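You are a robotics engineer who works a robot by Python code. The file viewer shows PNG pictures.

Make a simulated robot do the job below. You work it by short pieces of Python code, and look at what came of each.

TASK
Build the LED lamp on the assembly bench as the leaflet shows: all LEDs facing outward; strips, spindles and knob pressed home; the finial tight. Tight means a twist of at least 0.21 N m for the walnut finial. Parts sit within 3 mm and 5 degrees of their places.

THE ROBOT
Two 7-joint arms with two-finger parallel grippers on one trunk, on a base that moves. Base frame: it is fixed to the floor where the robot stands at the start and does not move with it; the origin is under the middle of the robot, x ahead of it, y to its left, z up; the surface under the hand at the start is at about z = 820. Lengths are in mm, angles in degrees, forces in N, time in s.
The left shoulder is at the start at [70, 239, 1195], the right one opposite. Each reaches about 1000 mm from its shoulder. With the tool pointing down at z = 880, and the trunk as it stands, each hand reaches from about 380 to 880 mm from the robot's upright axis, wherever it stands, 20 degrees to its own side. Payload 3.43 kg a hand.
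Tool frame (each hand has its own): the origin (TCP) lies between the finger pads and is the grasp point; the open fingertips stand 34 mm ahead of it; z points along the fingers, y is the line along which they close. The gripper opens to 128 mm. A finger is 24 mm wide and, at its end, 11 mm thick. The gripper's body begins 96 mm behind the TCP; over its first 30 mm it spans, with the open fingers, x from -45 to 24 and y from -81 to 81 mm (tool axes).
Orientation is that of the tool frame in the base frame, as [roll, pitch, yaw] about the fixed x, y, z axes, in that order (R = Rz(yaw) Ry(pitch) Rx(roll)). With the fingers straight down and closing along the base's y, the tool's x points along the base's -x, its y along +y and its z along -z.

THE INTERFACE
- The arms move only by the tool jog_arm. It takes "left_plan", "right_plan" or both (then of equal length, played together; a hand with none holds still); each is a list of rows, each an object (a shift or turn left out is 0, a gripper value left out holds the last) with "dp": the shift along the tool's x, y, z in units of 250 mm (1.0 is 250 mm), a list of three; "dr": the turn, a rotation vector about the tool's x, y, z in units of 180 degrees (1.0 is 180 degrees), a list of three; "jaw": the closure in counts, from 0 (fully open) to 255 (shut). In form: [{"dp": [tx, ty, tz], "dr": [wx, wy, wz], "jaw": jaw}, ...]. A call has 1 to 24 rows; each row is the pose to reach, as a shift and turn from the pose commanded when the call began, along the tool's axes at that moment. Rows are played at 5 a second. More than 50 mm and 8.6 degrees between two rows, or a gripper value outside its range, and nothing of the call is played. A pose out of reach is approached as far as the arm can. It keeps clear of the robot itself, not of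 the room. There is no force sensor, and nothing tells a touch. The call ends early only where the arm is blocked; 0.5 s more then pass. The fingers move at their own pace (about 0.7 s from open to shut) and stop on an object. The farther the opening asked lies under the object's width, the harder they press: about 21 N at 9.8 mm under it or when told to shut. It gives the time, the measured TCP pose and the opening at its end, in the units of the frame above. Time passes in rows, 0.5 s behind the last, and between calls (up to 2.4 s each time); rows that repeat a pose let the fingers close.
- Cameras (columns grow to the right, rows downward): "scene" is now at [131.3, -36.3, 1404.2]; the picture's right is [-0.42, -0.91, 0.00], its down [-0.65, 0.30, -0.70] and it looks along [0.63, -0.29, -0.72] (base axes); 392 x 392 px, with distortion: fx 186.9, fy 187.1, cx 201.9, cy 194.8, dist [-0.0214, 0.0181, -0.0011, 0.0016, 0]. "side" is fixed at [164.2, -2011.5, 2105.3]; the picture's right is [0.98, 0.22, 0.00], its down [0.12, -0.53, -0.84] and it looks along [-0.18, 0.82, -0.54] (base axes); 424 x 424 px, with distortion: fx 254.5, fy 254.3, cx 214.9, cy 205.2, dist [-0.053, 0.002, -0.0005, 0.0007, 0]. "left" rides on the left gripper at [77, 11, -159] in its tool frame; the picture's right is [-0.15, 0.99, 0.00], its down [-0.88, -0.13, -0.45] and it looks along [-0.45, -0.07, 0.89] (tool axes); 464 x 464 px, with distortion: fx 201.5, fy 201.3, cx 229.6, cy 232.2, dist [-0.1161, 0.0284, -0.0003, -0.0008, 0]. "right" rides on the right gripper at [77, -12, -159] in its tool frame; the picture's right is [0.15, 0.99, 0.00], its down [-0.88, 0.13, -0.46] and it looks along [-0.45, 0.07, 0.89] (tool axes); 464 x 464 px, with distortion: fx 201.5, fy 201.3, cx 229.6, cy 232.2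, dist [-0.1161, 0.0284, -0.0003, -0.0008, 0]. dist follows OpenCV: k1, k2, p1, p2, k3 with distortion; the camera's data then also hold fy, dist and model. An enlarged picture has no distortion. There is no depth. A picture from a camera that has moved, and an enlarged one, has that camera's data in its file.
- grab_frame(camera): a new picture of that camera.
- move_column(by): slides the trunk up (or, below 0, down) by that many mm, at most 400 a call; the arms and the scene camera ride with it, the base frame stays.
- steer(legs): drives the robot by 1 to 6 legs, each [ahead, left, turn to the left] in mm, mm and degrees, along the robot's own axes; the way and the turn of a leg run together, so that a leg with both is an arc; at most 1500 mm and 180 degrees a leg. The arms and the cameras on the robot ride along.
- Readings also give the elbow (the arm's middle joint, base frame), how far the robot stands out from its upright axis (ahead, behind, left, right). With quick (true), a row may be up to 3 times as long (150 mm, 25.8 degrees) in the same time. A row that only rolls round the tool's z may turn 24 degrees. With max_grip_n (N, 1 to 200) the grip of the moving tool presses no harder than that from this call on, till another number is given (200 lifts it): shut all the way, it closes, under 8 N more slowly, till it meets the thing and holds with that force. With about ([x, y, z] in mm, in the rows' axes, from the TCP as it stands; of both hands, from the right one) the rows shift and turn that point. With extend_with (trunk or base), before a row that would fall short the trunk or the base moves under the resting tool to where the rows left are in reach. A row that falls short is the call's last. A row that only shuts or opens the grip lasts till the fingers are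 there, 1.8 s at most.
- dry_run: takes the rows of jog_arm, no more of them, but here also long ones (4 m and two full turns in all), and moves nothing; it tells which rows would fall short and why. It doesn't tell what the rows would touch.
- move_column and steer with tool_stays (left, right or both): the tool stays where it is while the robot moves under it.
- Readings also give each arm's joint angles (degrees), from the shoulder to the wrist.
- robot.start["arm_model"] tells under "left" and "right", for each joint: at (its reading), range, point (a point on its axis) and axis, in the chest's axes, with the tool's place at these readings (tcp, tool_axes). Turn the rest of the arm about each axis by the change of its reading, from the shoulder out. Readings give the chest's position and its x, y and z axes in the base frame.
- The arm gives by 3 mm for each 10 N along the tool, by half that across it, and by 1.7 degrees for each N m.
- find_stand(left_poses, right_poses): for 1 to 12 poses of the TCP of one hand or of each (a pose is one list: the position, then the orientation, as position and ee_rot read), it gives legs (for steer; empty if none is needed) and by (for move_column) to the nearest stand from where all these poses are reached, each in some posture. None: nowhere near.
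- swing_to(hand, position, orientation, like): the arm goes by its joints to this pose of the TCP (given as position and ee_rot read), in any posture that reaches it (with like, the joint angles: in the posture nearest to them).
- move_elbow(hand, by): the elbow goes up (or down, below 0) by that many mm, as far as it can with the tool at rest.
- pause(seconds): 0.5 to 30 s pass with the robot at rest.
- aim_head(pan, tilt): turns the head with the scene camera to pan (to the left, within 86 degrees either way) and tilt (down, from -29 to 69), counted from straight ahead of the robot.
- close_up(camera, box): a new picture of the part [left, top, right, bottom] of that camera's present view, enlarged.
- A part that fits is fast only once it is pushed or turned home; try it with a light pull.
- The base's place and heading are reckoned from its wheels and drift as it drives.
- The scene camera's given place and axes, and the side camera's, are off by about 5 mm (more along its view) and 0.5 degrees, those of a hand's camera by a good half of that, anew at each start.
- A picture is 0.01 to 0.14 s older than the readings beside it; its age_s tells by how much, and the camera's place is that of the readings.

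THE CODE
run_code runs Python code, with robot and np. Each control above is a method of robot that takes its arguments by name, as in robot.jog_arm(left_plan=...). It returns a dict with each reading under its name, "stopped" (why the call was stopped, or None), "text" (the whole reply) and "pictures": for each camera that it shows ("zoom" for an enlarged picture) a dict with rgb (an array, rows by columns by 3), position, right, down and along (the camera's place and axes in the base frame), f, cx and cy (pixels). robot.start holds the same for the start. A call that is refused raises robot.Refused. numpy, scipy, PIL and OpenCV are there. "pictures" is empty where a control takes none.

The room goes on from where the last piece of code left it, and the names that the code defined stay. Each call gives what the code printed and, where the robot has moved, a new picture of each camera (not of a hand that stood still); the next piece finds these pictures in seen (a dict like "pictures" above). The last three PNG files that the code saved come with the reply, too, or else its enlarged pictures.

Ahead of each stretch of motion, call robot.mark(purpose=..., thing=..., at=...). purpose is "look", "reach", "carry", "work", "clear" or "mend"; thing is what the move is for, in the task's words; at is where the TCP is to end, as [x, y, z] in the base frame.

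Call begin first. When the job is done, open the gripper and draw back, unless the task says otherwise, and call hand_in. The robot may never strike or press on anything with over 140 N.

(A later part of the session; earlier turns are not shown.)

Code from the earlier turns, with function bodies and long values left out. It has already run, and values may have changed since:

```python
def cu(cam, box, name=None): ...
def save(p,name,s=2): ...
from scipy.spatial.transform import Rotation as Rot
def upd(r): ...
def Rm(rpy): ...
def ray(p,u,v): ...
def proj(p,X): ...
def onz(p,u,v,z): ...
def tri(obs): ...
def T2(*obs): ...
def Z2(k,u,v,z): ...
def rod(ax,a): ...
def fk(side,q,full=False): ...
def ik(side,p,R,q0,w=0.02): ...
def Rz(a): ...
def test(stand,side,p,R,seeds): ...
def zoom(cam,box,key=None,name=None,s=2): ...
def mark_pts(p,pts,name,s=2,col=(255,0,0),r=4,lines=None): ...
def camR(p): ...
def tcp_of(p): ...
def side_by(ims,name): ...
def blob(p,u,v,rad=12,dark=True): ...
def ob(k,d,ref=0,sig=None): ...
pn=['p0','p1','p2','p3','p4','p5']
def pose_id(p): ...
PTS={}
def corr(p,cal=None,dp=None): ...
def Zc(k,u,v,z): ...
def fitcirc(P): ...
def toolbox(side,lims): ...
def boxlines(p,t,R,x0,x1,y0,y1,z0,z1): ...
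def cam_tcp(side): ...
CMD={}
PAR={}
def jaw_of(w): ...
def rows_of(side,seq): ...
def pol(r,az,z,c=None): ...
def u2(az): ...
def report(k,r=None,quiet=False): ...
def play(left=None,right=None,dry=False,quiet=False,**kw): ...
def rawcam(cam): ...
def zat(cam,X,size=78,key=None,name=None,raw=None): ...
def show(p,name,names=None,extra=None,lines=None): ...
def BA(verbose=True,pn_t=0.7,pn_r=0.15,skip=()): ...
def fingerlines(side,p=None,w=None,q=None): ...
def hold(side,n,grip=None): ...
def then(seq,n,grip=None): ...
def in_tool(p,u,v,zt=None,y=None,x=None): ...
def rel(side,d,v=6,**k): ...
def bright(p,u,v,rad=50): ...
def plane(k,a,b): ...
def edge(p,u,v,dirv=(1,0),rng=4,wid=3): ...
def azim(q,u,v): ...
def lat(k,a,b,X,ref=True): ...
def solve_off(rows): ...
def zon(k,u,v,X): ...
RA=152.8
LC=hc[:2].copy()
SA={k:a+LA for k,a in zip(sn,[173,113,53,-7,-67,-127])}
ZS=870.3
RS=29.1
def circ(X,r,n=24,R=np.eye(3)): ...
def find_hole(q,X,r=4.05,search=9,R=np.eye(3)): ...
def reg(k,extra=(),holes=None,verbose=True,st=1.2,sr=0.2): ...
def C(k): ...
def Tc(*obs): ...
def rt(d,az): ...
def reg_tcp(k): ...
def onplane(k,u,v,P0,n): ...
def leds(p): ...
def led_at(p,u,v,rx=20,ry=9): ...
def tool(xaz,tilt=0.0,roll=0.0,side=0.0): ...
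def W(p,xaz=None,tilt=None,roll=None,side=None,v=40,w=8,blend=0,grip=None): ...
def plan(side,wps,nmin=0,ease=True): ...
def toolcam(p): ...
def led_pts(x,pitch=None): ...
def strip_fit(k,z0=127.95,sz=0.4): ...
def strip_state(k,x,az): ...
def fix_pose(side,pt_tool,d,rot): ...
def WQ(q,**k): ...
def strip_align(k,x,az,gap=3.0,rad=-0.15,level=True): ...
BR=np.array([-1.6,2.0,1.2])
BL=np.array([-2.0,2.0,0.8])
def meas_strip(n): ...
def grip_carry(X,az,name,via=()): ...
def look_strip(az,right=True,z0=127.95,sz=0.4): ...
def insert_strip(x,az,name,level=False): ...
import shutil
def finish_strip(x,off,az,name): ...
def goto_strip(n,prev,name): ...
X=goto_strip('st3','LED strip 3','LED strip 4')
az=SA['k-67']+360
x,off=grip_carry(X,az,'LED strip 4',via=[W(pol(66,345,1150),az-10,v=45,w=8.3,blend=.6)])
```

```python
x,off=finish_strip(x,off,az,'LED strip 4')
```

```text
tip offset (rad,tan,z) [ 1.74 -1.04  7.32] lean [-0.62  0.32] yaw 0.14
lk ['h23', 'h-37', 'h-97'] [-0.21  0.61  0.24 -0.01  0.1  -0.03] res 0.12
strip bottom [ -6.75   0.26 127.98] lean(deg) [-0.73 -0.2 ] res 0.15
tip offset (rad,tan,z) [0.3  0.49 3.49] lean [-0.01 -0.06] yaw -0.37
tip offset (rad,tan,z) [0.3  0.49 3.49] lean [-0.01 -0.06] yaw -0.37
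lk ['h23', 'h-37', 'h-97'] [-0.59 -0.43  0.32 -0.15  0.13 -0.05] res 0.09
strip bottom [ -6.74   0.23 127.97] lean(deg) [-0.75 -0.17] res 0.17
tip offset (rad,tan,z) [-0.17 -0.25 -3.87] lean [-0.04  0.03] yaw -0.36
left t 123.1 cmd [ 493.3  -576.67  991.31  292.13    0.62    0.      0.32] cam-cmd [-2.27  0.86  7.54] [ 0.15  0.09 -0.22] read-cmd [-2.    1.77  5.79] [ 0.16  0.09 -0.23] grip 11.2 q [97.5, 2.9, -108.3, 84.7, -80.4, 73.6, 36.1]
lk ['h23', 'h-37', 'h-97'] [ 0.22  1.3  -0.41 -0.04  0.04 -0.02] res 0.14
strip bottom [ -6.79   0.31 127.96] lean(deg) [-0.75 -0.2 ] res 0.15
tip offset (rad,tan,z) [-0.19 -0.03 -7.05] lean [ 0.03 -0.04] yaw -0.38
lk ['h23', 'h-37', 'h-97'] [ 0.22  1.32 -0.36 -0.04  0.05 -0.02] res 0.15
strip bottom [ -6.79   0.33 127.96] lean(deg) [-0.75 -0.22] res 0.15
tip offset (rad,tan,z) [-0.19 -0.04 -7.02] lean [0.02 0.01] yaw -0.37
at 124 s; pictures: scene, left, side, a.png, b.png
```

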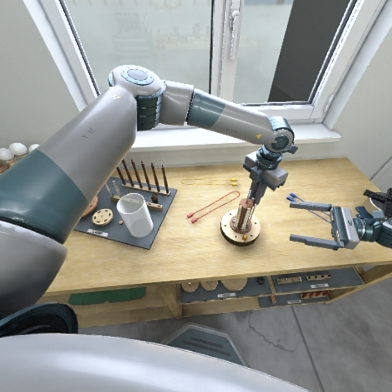

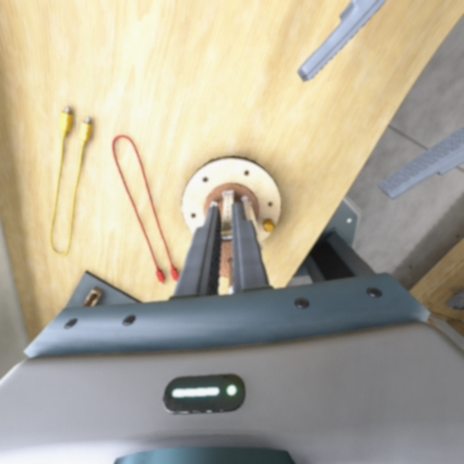

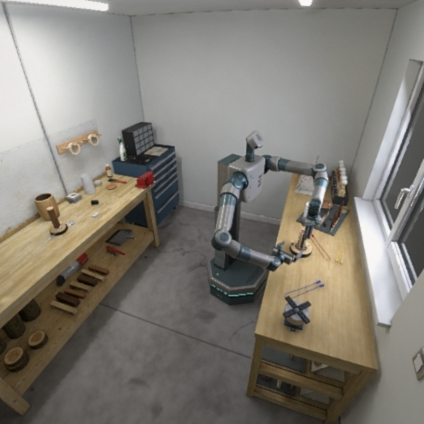

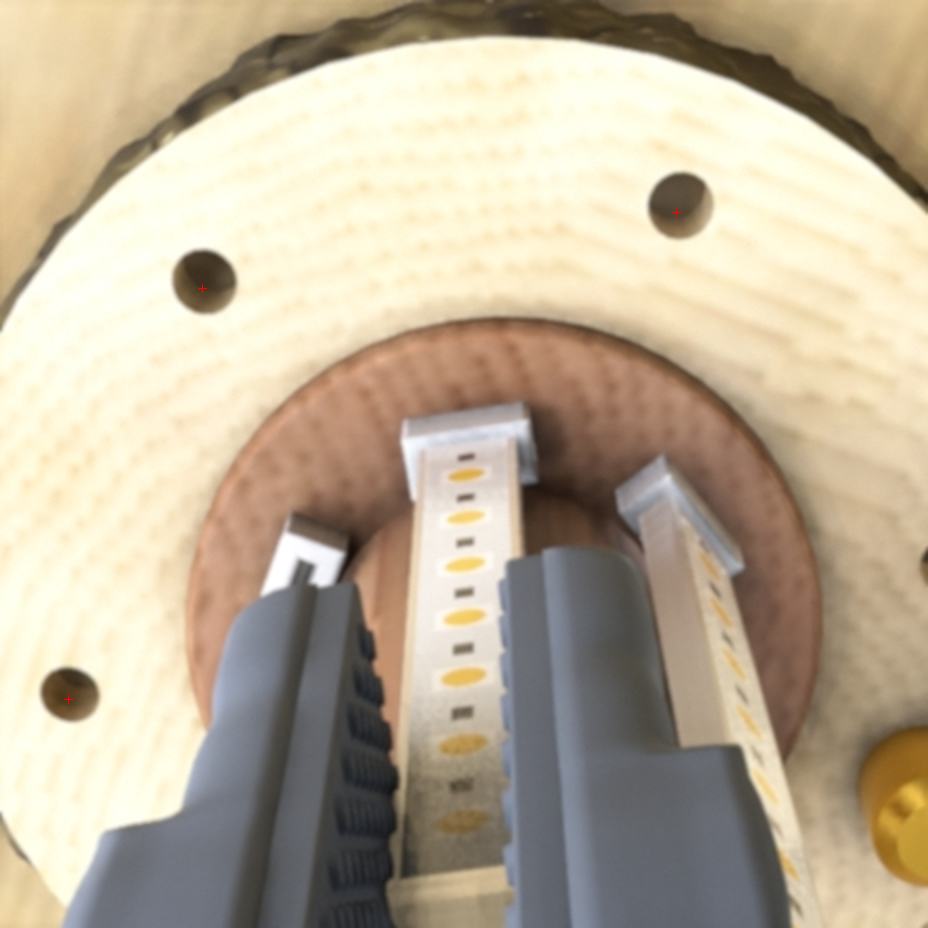

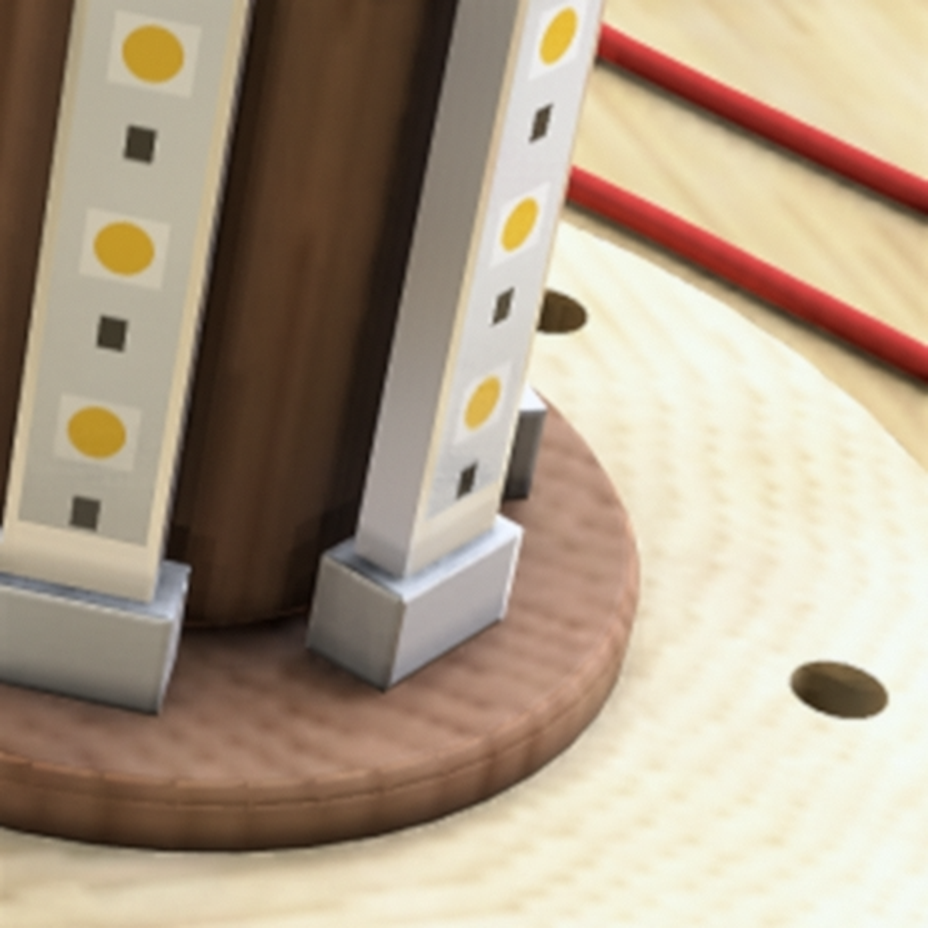

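```python
X=goto_strip('st2','LED strip 4','LED strip 5')
shutil.copy('a.png','c.png')
assert abs(X[0]+8.7)<3 and abs(X[1])<3
az=SA['k-7']+360
x,off=grip_carry(X,az,'LED strip 5')
```

```text
left t 132.0 cmd [ 716.04  -68.79 1008.    152.8     0.      0.      0.  ] cam-cmd [0.07 3.33 1.81] [-0.    0.27  0.02] read-cmd [-0.94  2.19  1.2 ] [ 0.05  0.09 -0.1 ] grip 26.2 q [94.4, 66.1, -102.4, 97.5, -89.3, 81.5, -151.0]
strip top in tool [-9.   -0.58 46.4 ]
grip 10.9
left t 142.9 cmd [ 517.24 -546.98 1011.8   352.26    0.      0.      0.  ] cam-cmd [-1.48  2.23  0.65] [ 0.26 -0.04  0.05] read-cmd [-1.54  2.28 -0.2 ] [ 0.2  -0.03  0.04] grip 10.9 q [103.4, 6.3, -114.5, 88.6, -75.3, 68.0, 94.0]
lk ['h83', 'h23', 'h-37'] [-1.47 -0.14 -0.44 -0.12  0.15  0.07] res 0.08
strip bottom [ -6.79   0.22 127.96] lean(deg) [-0.42 -0.15] res 0.29
tip offset (rad,tan,z) [ 0.85 -0.44  6.6 ] lean [-0.29  0.02] yaw 0.12
at 143 s; pictures: scene, left, side, c.png, a.png, b.png
```

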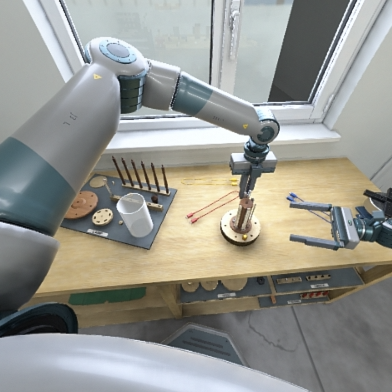

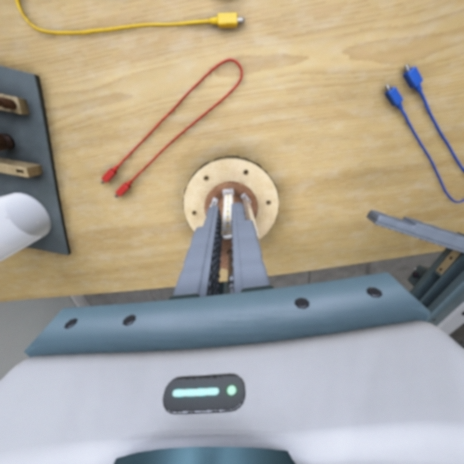

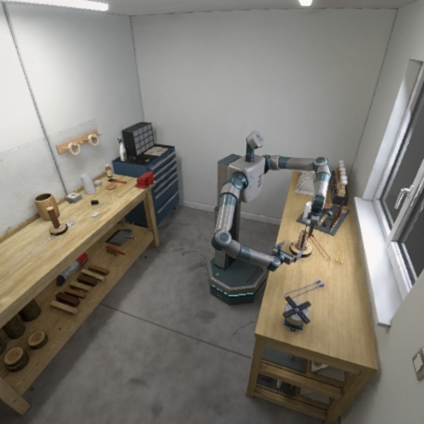

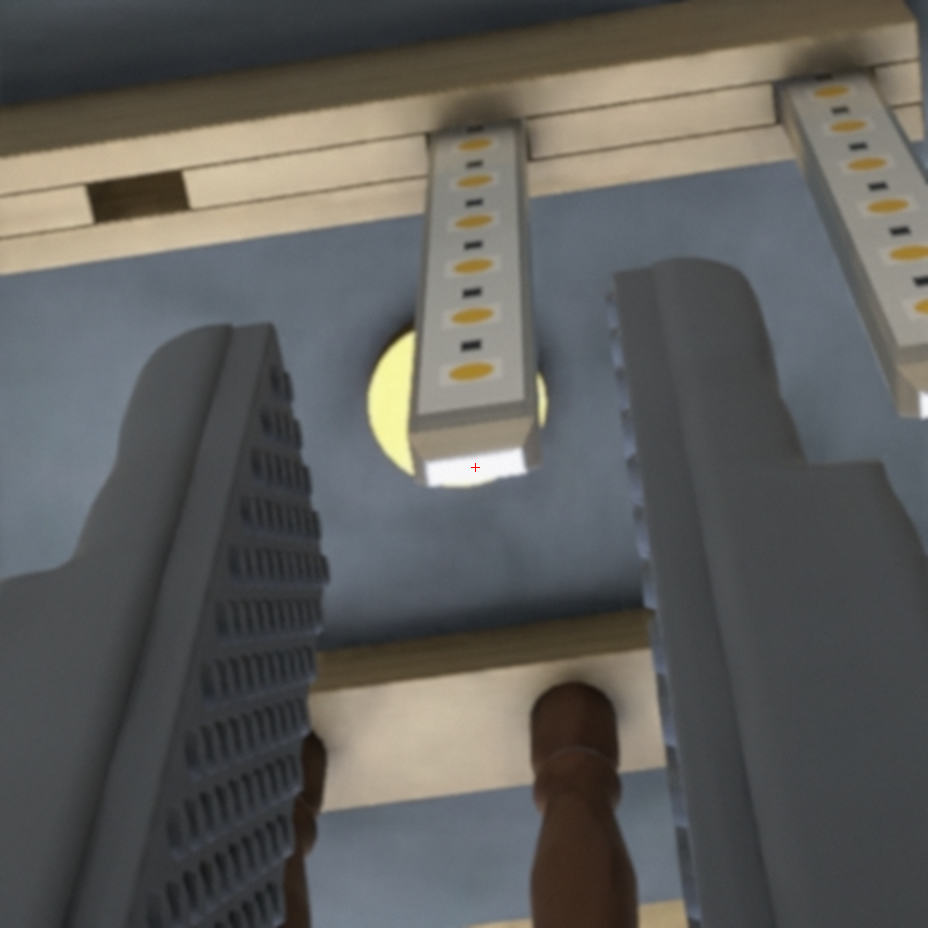

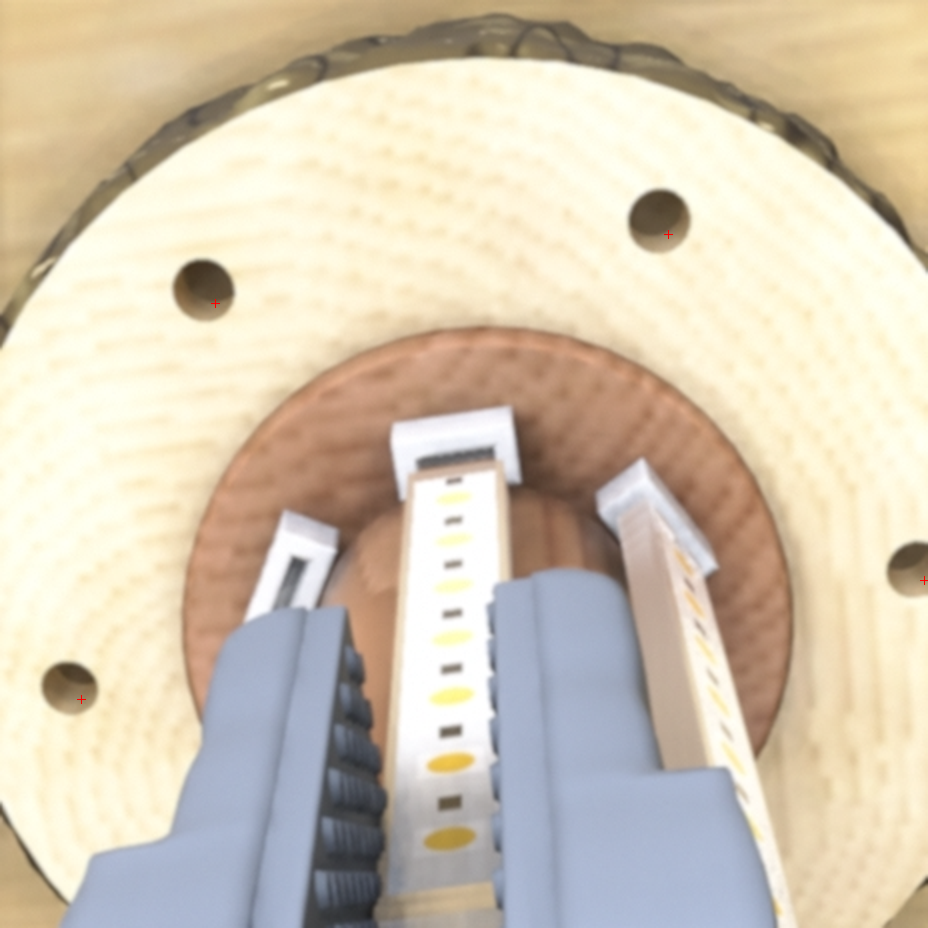

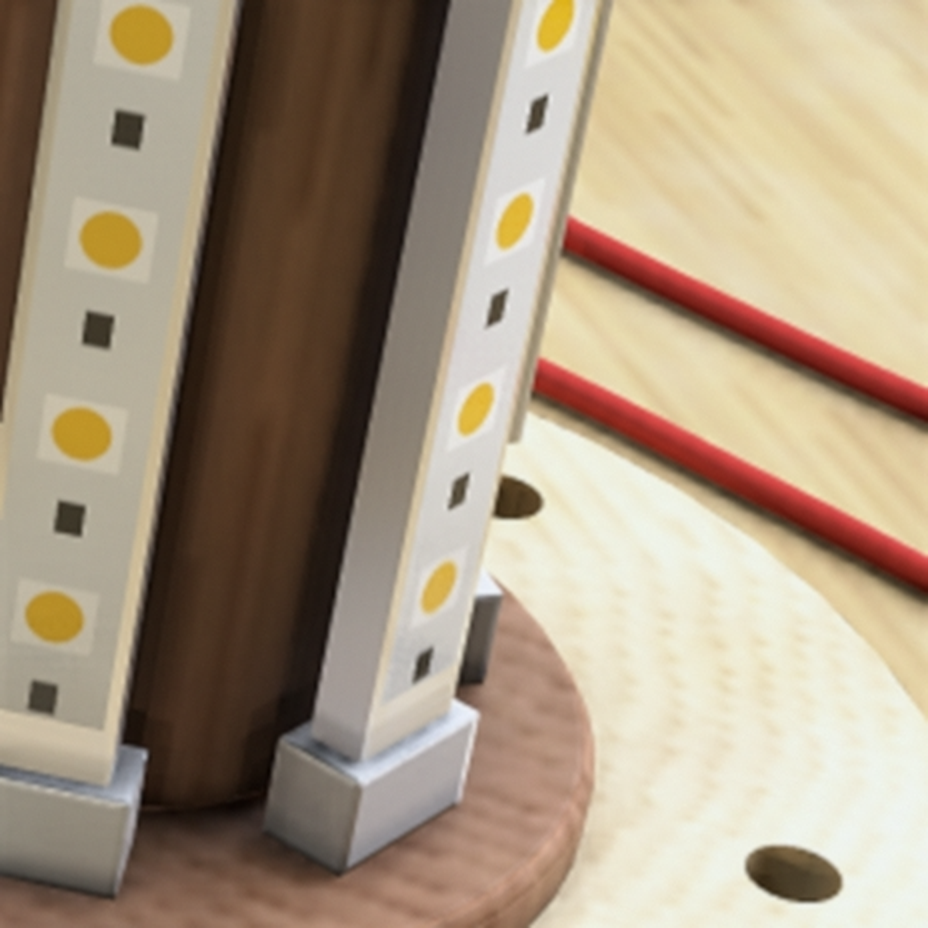

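```python
x,off=finish_strip(x,off,az,'LED strip 5')
```

```text
tip offset (rad,tan,z) [ 0.85 -0.44  6.6 ] lean [-0.29  0.02] yaw 0.12
lk ['h83', 'h23', 'h-37'] [-0.59  0.18 -1.12 -0.12 -0.01  0.01] res 0.1
strip bottom [ -6.77   0.23 127.95] lean(deg) [-0.42 -0.15] res 0.15
tip offset (rad,tan,z) [-0.03  0.25 -3.43] lean [-0.34 -0.01] yaw 0.13
left t 145.7 cmd [ 516.37 -546.42  992.4   352.26    0.      0.      0.  ] cam-cmd [-2.95  0.91  7.12] [0.23 0.1  0.19] read-cmd [-1.47  1.62  5.1 ] [0.21 0.07 0.14] grip 10.9 q [102.1, 6.1, -115.0, 88.2, -76.1, 67.2, 94.1]
lk ['h83', 'h23', 'h-37'] [-0.6   0.74 -0.9  -0.05 -0.01 -0.12] res 0.09
strip bottom [ -6.84   0.28 127.98] lean(deg) [-0.43 -0.16] res 0.16
tip offset (rad,tan,z) [-0.18  0.01 -6.99] lean [-0.32 -0.01] yaw 0.07
lk ['h83', 'h23', 'h-37'] [-0.58  0.72 -0.9  -0.05 -0.01 -0.12] res 0.1
strip bottom [ -6.85   0.28 128.01] lean(deg) [-0.43 -0.16] res 0.15
tip offset (rad,tan,z) [-0.19  0.02 -7.01] lean [-0.32  0.01] yaw 0.05
at 147 s; pictures: scene, left, side, a.png, b.png
```

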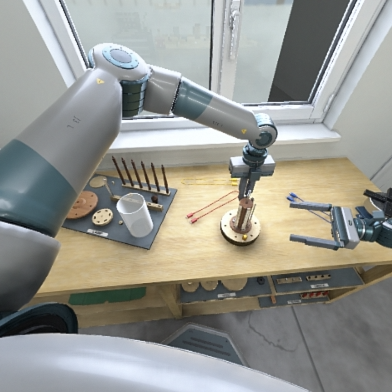

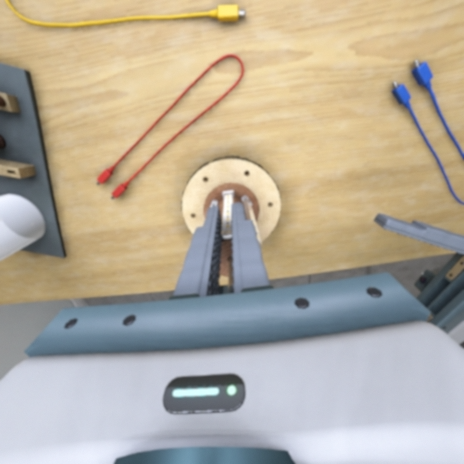

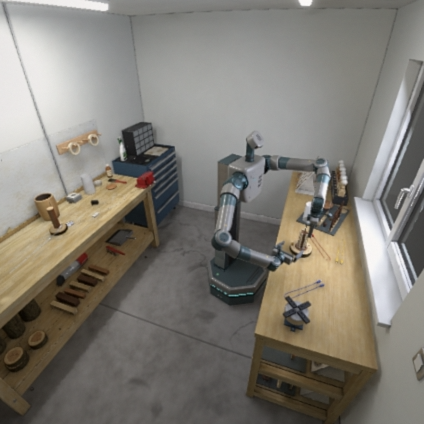

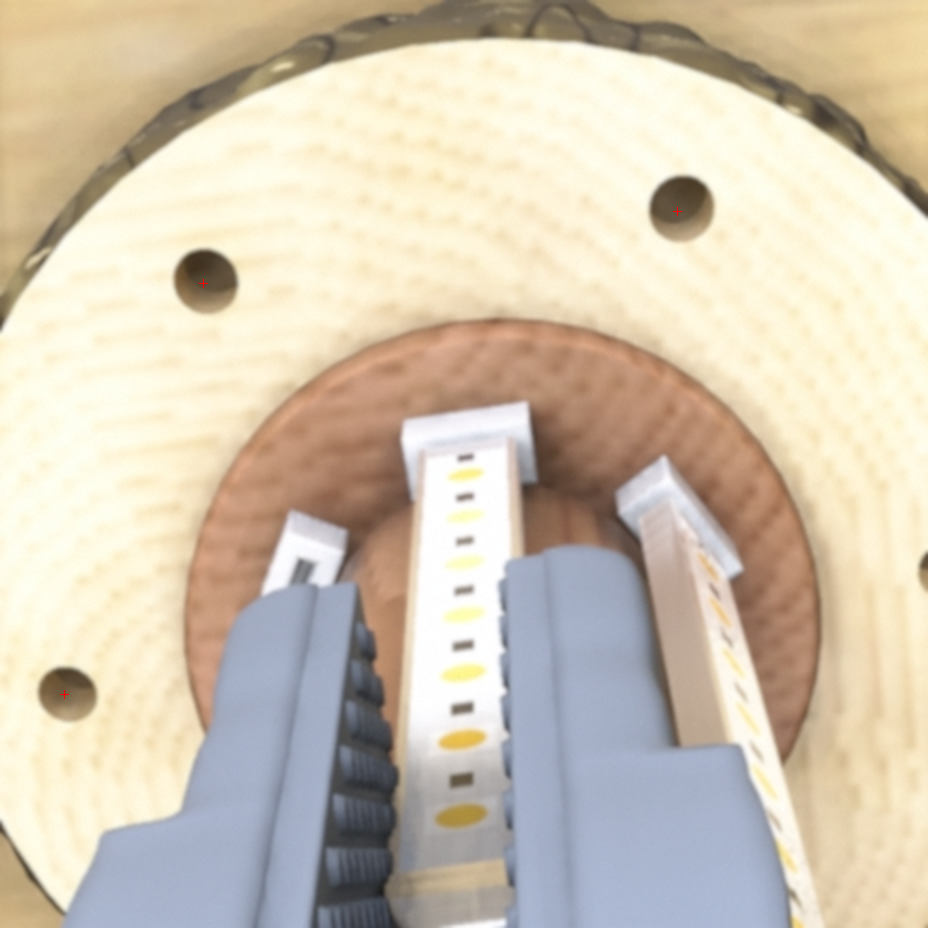

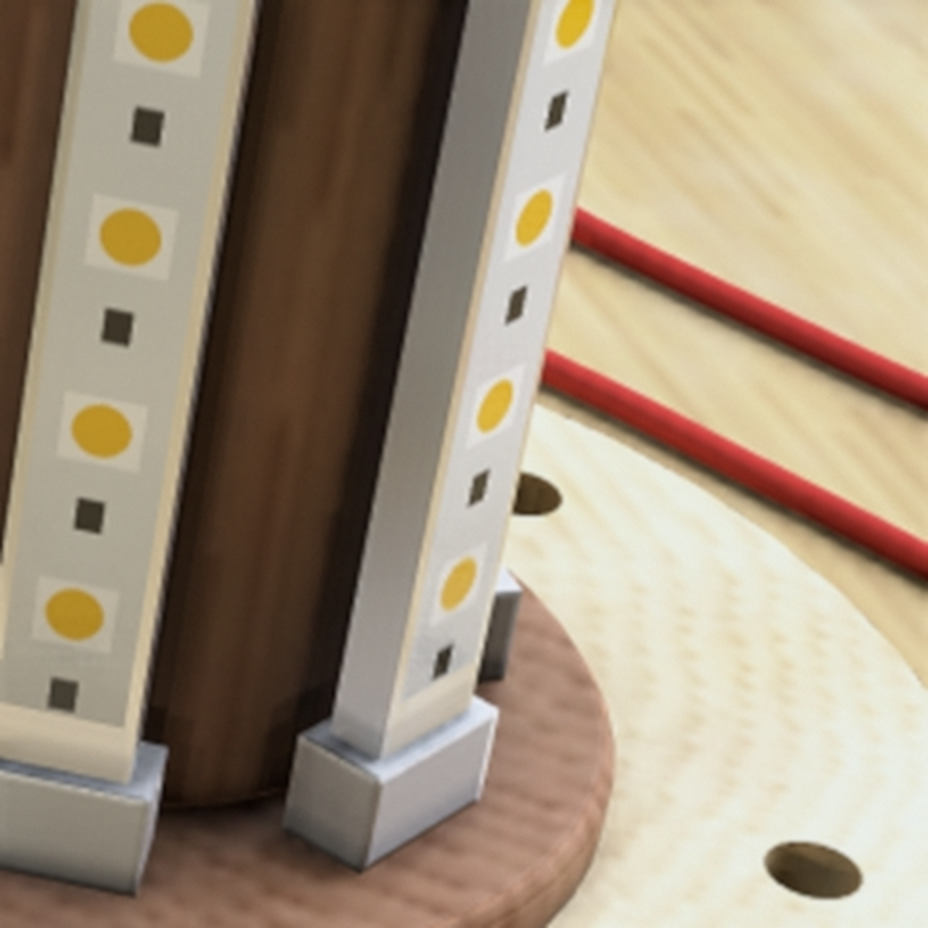

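```python
X=goto_strip('st1','LED strip 5','LED strip 6')
az=SA['k53']+360
p0=PAR['left'][:3].copy()
play(left=plan('left',[W([p0[0],p0[1],1150],RA+20,v=42,w=8.3),W(pol(48,az,1150)-BL,az,v=45,w=8.3),W(pol(37,az,992)-BL,v=35)]),dry=True)
```

```text
left t 155.6 cmd [ 736.67  -29.04 1008.    152.8     0.      0.      0.  ] cam-cmd [-1.48  1.6   1.99] [-0.16  0.21 -0.19] read-cmd [-0.97  2.54  0.5 ] [-0.09  0.27 -0.4 ] grip 26.2 q [97.2, 68.0, -106.4, 92.5, -87.6, 80.1, -158.4]
strip top in tool [-8.83 -1.19 46.4 ]
39 rows; left hand would fall short: row 15, 16, 17, 18, 19, 20, 21, 22, 23, 24 (row 15: joint 7 at its end (1 is at the shoulder); short by 13.0 mm and 118.0 degrees; another posture of the arm reaches the last pose; with extend_with the robot looks for a place from which the rows are in reach)
at 156 s; pictures: scene, left, side, a.png
```

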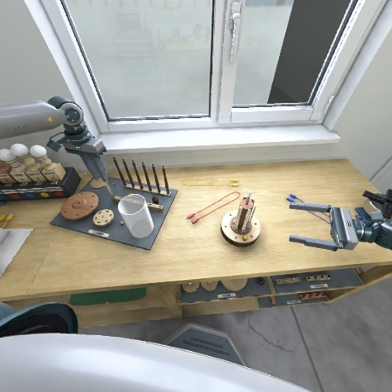

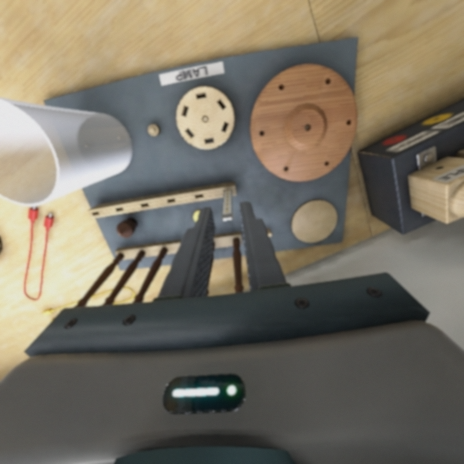

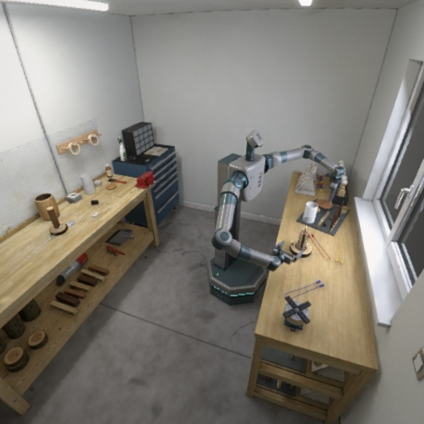

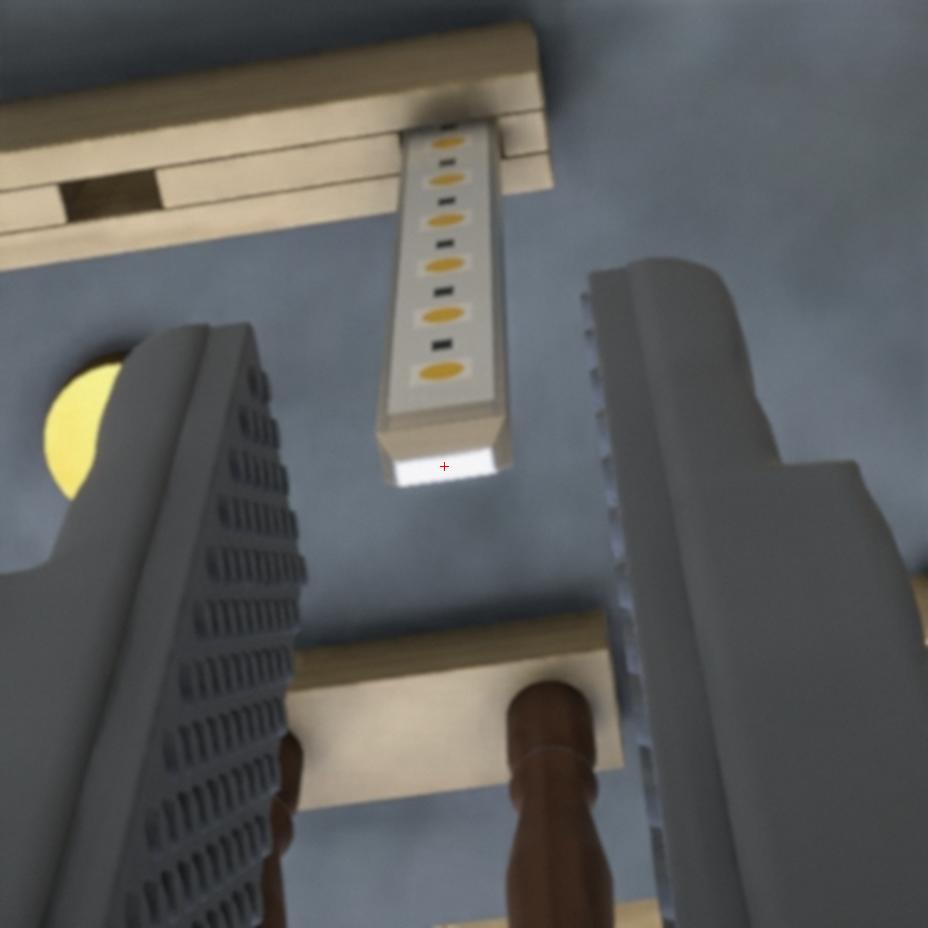

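```python
def rows_of(side,seq):
    t0,R0=CMD[side]; out=[]; prev=np.zeros(3)
    for q,j in seq:
        R=tool(*q[3:]); v=Rot.from_matrix(R0.T@R).as_rotvec(); a=np.linalg.norm(v)
        if a>1e-6:
            v2=v*(a-2*np.pi)/a
            if np.linalg.norm(v2-prev)<np.linalg.norm(v-prev): v=v2
        prev=v
        out.append({'dp':(R0.T@(q[:3]-t0)/250).tolist(),'dr':(v/np.pi).tolist(),'jaw':int(round(j))})
    return out
r=play(left=plan('left',[W([p0[0],p0[1],1150],RA+20,v=42,w=8.3),W(pol(48,az,1150)-BL,az,v=45,w=8.3),W(pol(37,az,992)-BL,v=35)]),dry=True)
```

```text
39 rows; every row is in reach
at 156 s; pictures: scene, side
```

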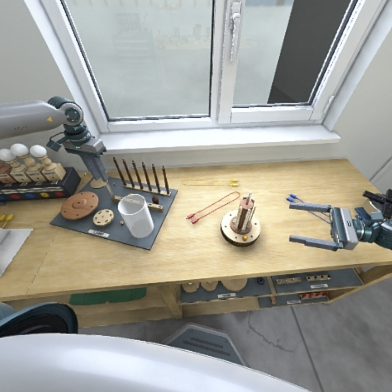

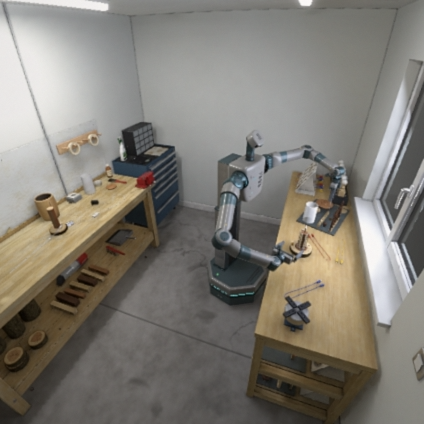

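```python
x,off=grip_carry(X,az,'LED strip 6')
p=zat('scene',pol(RS,az,ZS+10),30,'sk','c.png')
```

```text
grip 11.3
left t 167.9 cmd [ 502.73 -511.53 1011.8   412.26    0.      0.      0.  ] cam-cmd [-2.28  0.42  0.98] [ 0.07  0.25 -0.12] read-cmd [-0.63  1.53  0.1 ] [ 0.18  0.24 -0.16] grip 11.3 q [110.0, 7.3, -123.0, 96.9, -70.9, 59.0, 155.6]
lk ['h143', 'h83', 'h23'] [-1.03  0.02 -0.48  0.08 -0.1  -0.09] res 0.15
strip bottom [ -6.06   0.28 127.97] lean(deg) [-0.85 -0.14] res 0.06
tip offset (rad,tan,z) [1.62 0.32 6.56] lean [-0.88 -0.07] yaw -0.21
at 168 s; pictures: scene, left, side, a.png, b.png, c.png
```

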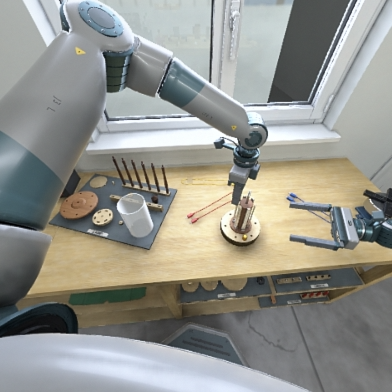

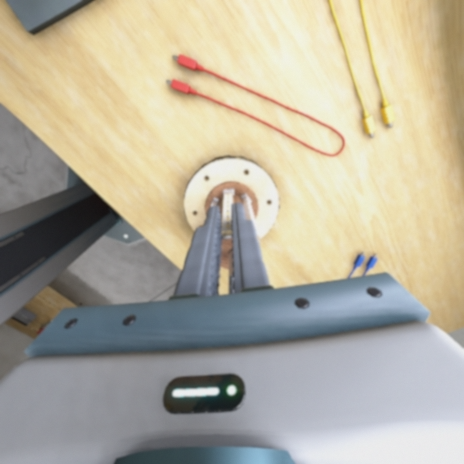

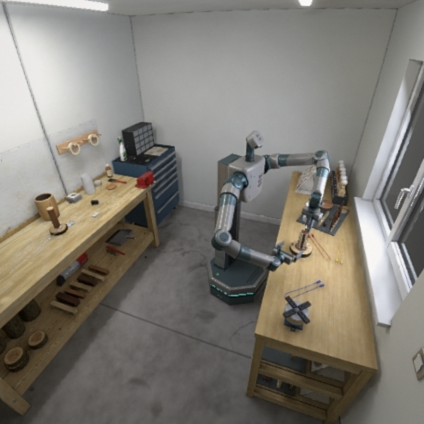

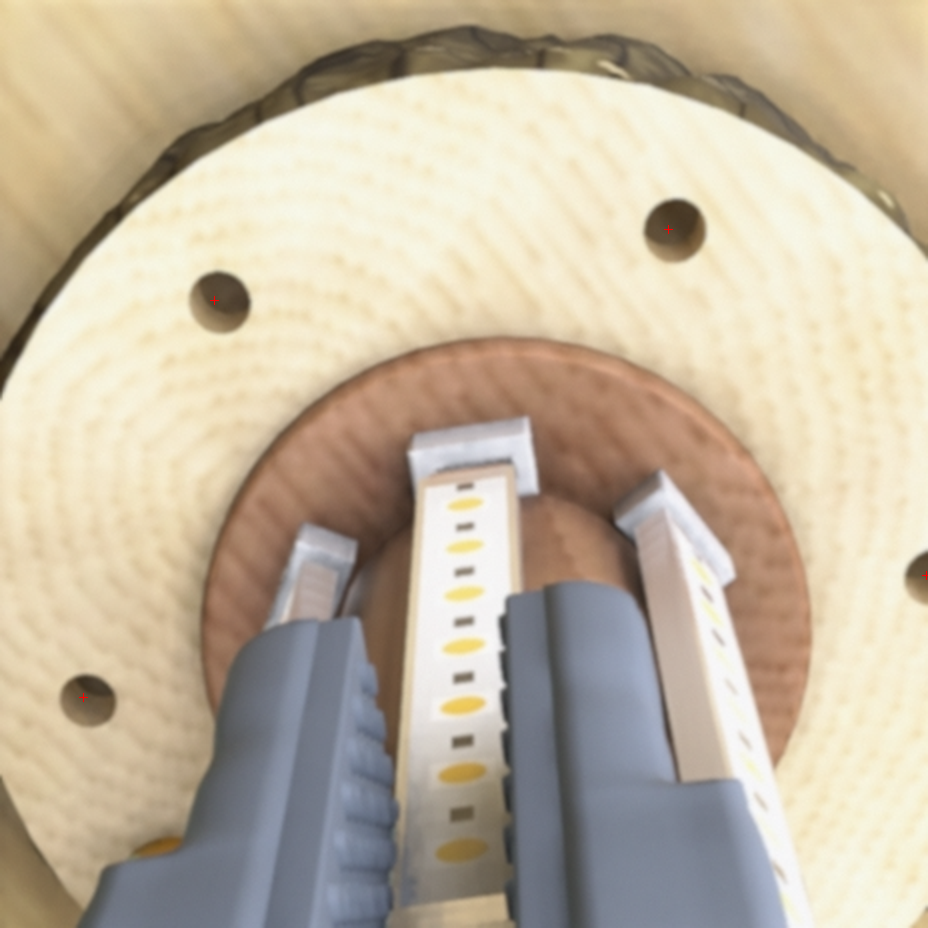

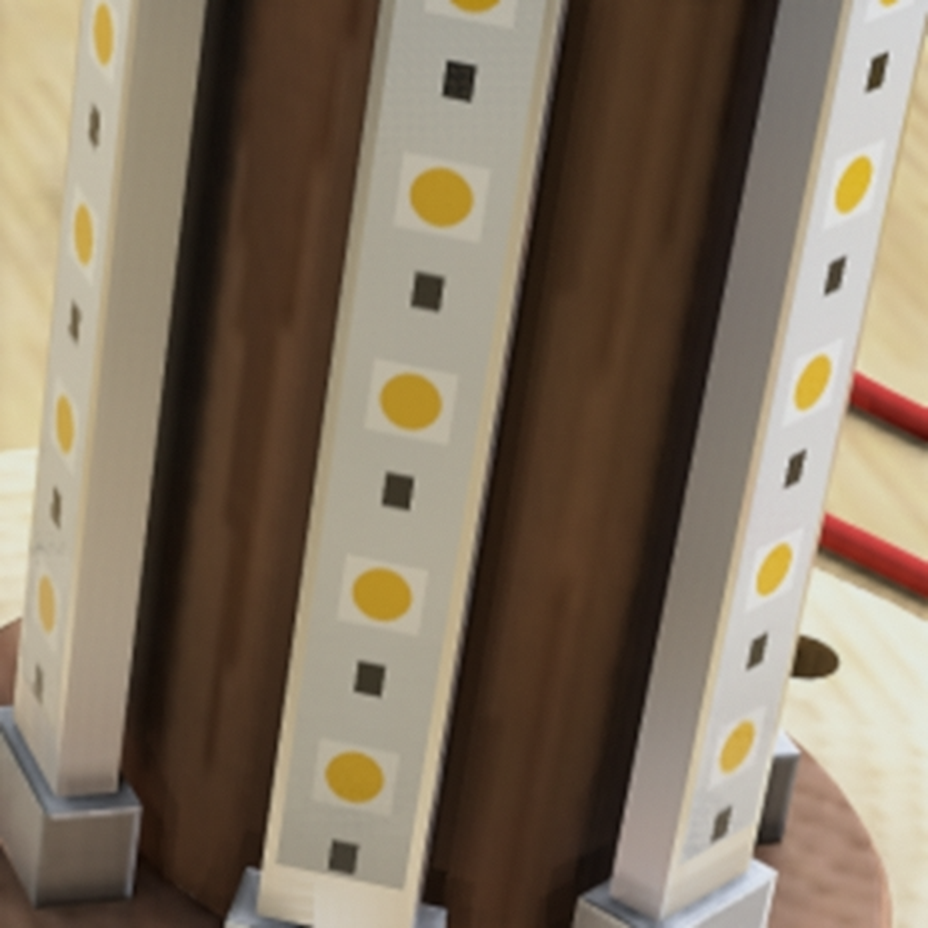

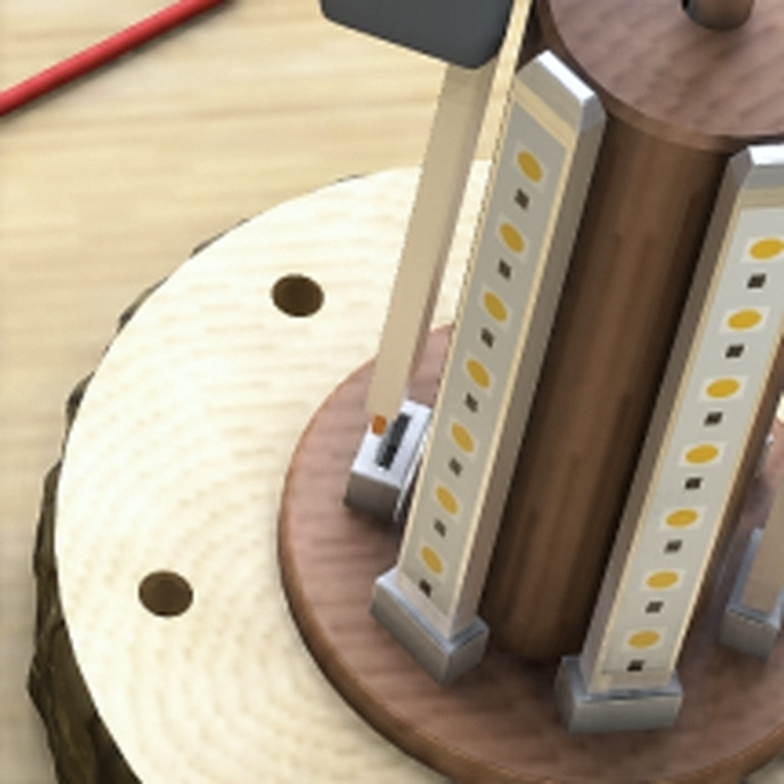

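```python
x,off=finish_strip(x,off,az,'LED strip 6')
p=zat('scene',pol(RS,az,ZS+10),30,'sk','c.png')
```

```text
tip offset (rad,tan,z) [1.62 0.32 6.56] lean [-0.88 -0.07] yaw -0.21
lk ['h143', 'h83', 'h23'] [-1.86 -0.06  0.55  0.03 -0.04 -0.28] res 0.25
strip bottom [ -6.     0.21 128.01] lean(deg) [-0.85 -0.11] res 0.14
tip offset (rad,tan,z) [ 1.04 -0.03  4.09] lean [-0.36 -0.03] yaw 0.08
tip offset (rad,tan,z) [ 1.04 -0.03  4.09] lean [-0.36 -0.03] yaw 0.08
lk ['h143', 'h83', 'h23'] [-1.57 -0.72  0.37 -0.03 -0.09 -0.09] res 0.23
strip bottom [ -6.01   0.19 128.03] lean(deg) [-0.85 -0.1 ] res 0.14
tip offset (rad,tan,z) [-0.35  0.02 -4.22] lean [-0.27  0.19] yaw 0.26
left t 171.3 cmd [ 502.36 -512.19  991.45  412.48    0.88    0.     -0.06] cam-cmd [-1.61  2.09  8.02] [ 0.21 -0.11  0.12] read-cmd [-1.76  2.39  6.45] [ 0.12 -0.14  0.23] grip 11.3 q [108.8, 7.2, -123.7, 96.8, -72.3, 57.4, 156.5]
lk ['h143', 'h83', 'h23'] [-1.92 -0.87 -0.88 -0.04 -0.11 -0.04] res 0.22
strip bottom [ -5.98  -0.   128.1 ] lean(deg) [-0.92  0.01] res 0.11
tip offset (rad,tan,z) [-0.33  0.03 -7.11] lean [-0.31  0.12] yaw 0.28
lk ['h143', 'h83', 'h23'] [-2.   -0.89 -0.89 -0.04 -0.11 -0.04] res 0.24
strip bottom [ -5.97  -0.03 128.17] lean(deg) [-0.94  0.02] res 0.11
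tip offset (rad,tan,z) [-0.2   0.14 -7.08] lean [-0.32  0.06] yaw 0.22
at 172 s; pictures: scene, left, side, a.png, b.png, c.png
```

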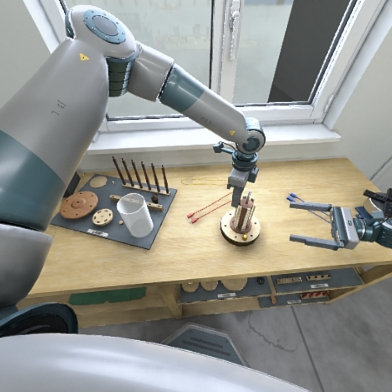

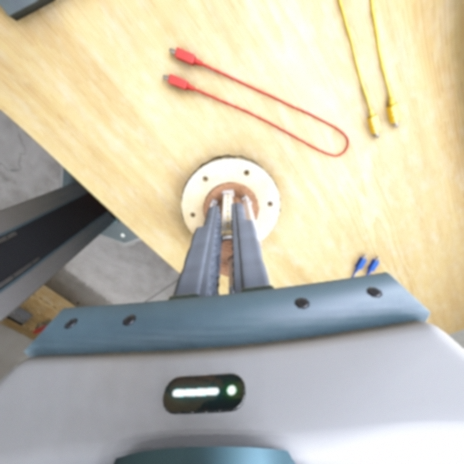

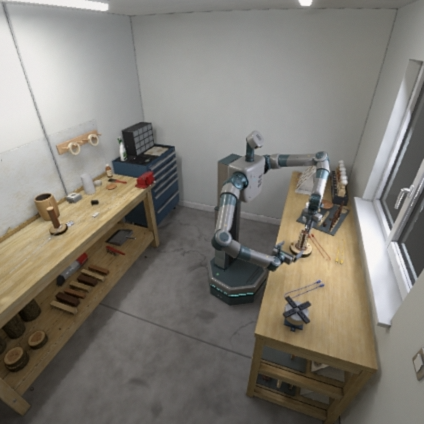

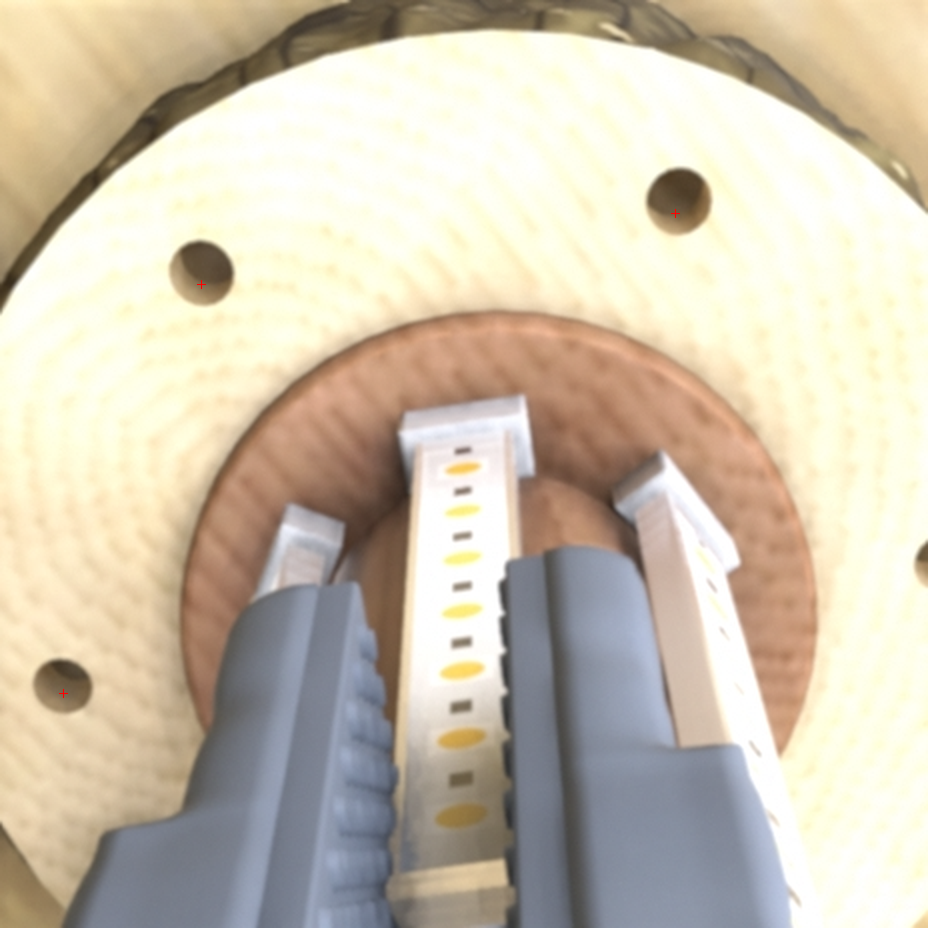

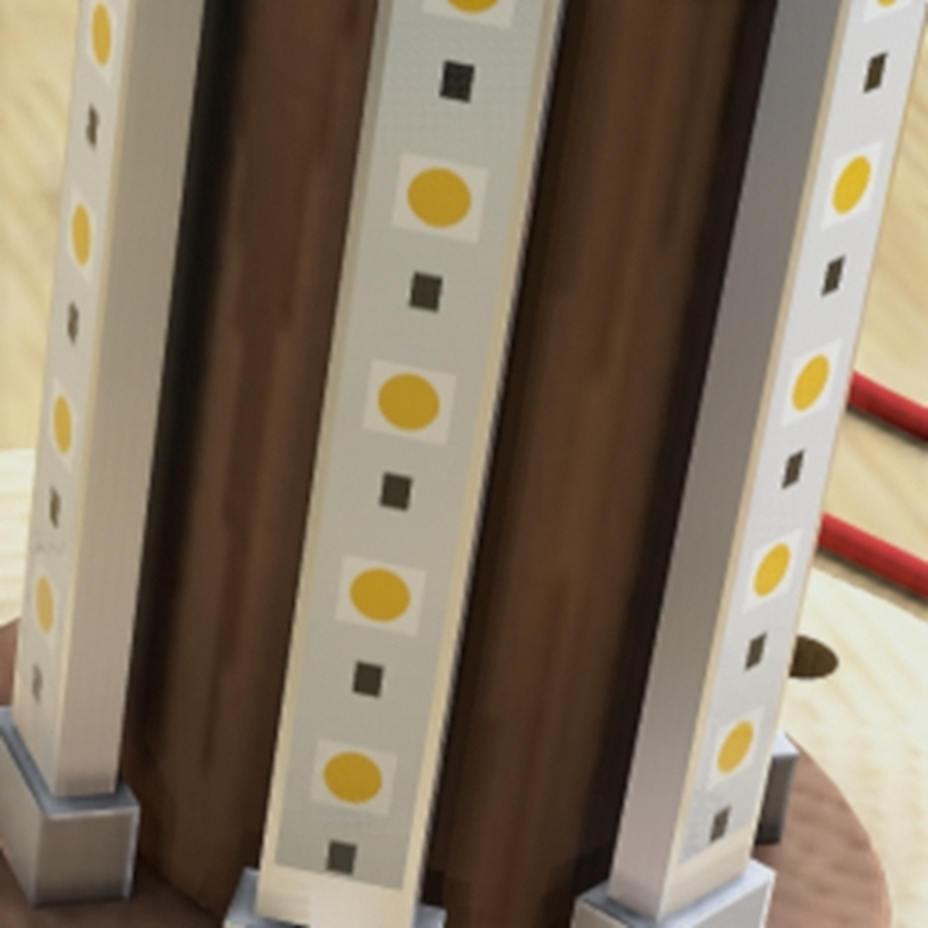

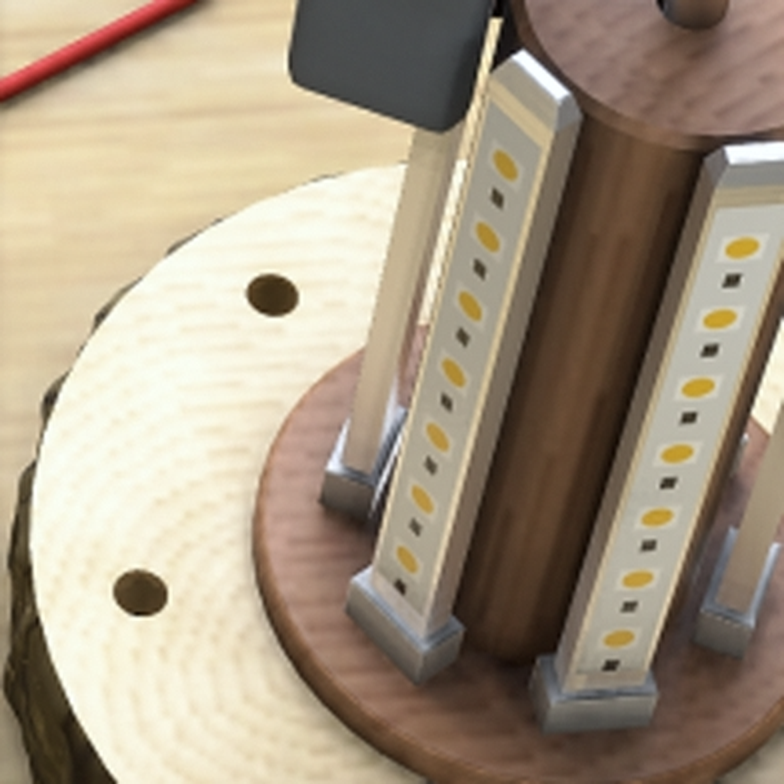

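```python
pc=np.mean([PTS[n] for n in pn],0); pa=np.degrees(np.arctan2(*(PTS['p0']-pc)[1::-1])); print(pc,pa)
robot.mark(purpose="clear", thing="LED strip 6", at=(PAR['left'][:3]+[0,0,100]).tolist())
play(left=hold('left',1,24),quiet=True)
hv=np.r_[pc[:2],925]-BR
robot.mark(purpose="reach", thing="slotted spacer", at=[pc[0],pc[1],874])
p0=PAR['left'][:3].copy(); out=1.0*u2(PAR['left'][3])
seq=plan('left',[W(p0+out+[0,0,45],v=25,blend=1),W(np.r_[(p0+out)[:2],1115],v=40,blend=1.2),W(np.r_[hv[:2],1070],182.7,0,0,0,v=44,w=8.3,blend=1.5,grip=98),W(hv,v=35)])
r=play(left=seq)
p=zat('left',pc,110,'lp'); show(p,'a.png',pn,lines=fingerlines('left',p))
p=zat('right',np.r_[LC,1000],78,'rt','b.png')
p=zat('scene',np.r_[LC,960],55,'st','c.png')
```

```text
[641.8    4.48 854.97] 152.64592474367083
left t 182.8 cmd [643.4    2.48 923.8  182.7    0.     0.     0.  ] cam-cmd [-0.5   1.44  1.98] [ 0.03 -0.14 -0.08] read-cmd [-0.5   1.32  0.7 ] [ 0.21 -0.19 -0.2 ] grip 98.0 q [98.7, 76.4, -120.4, 108.9, -95.6, 68.5, -119.3]
at 183 s; pictures: scene, left, side, a.png, b.png, c.png
```

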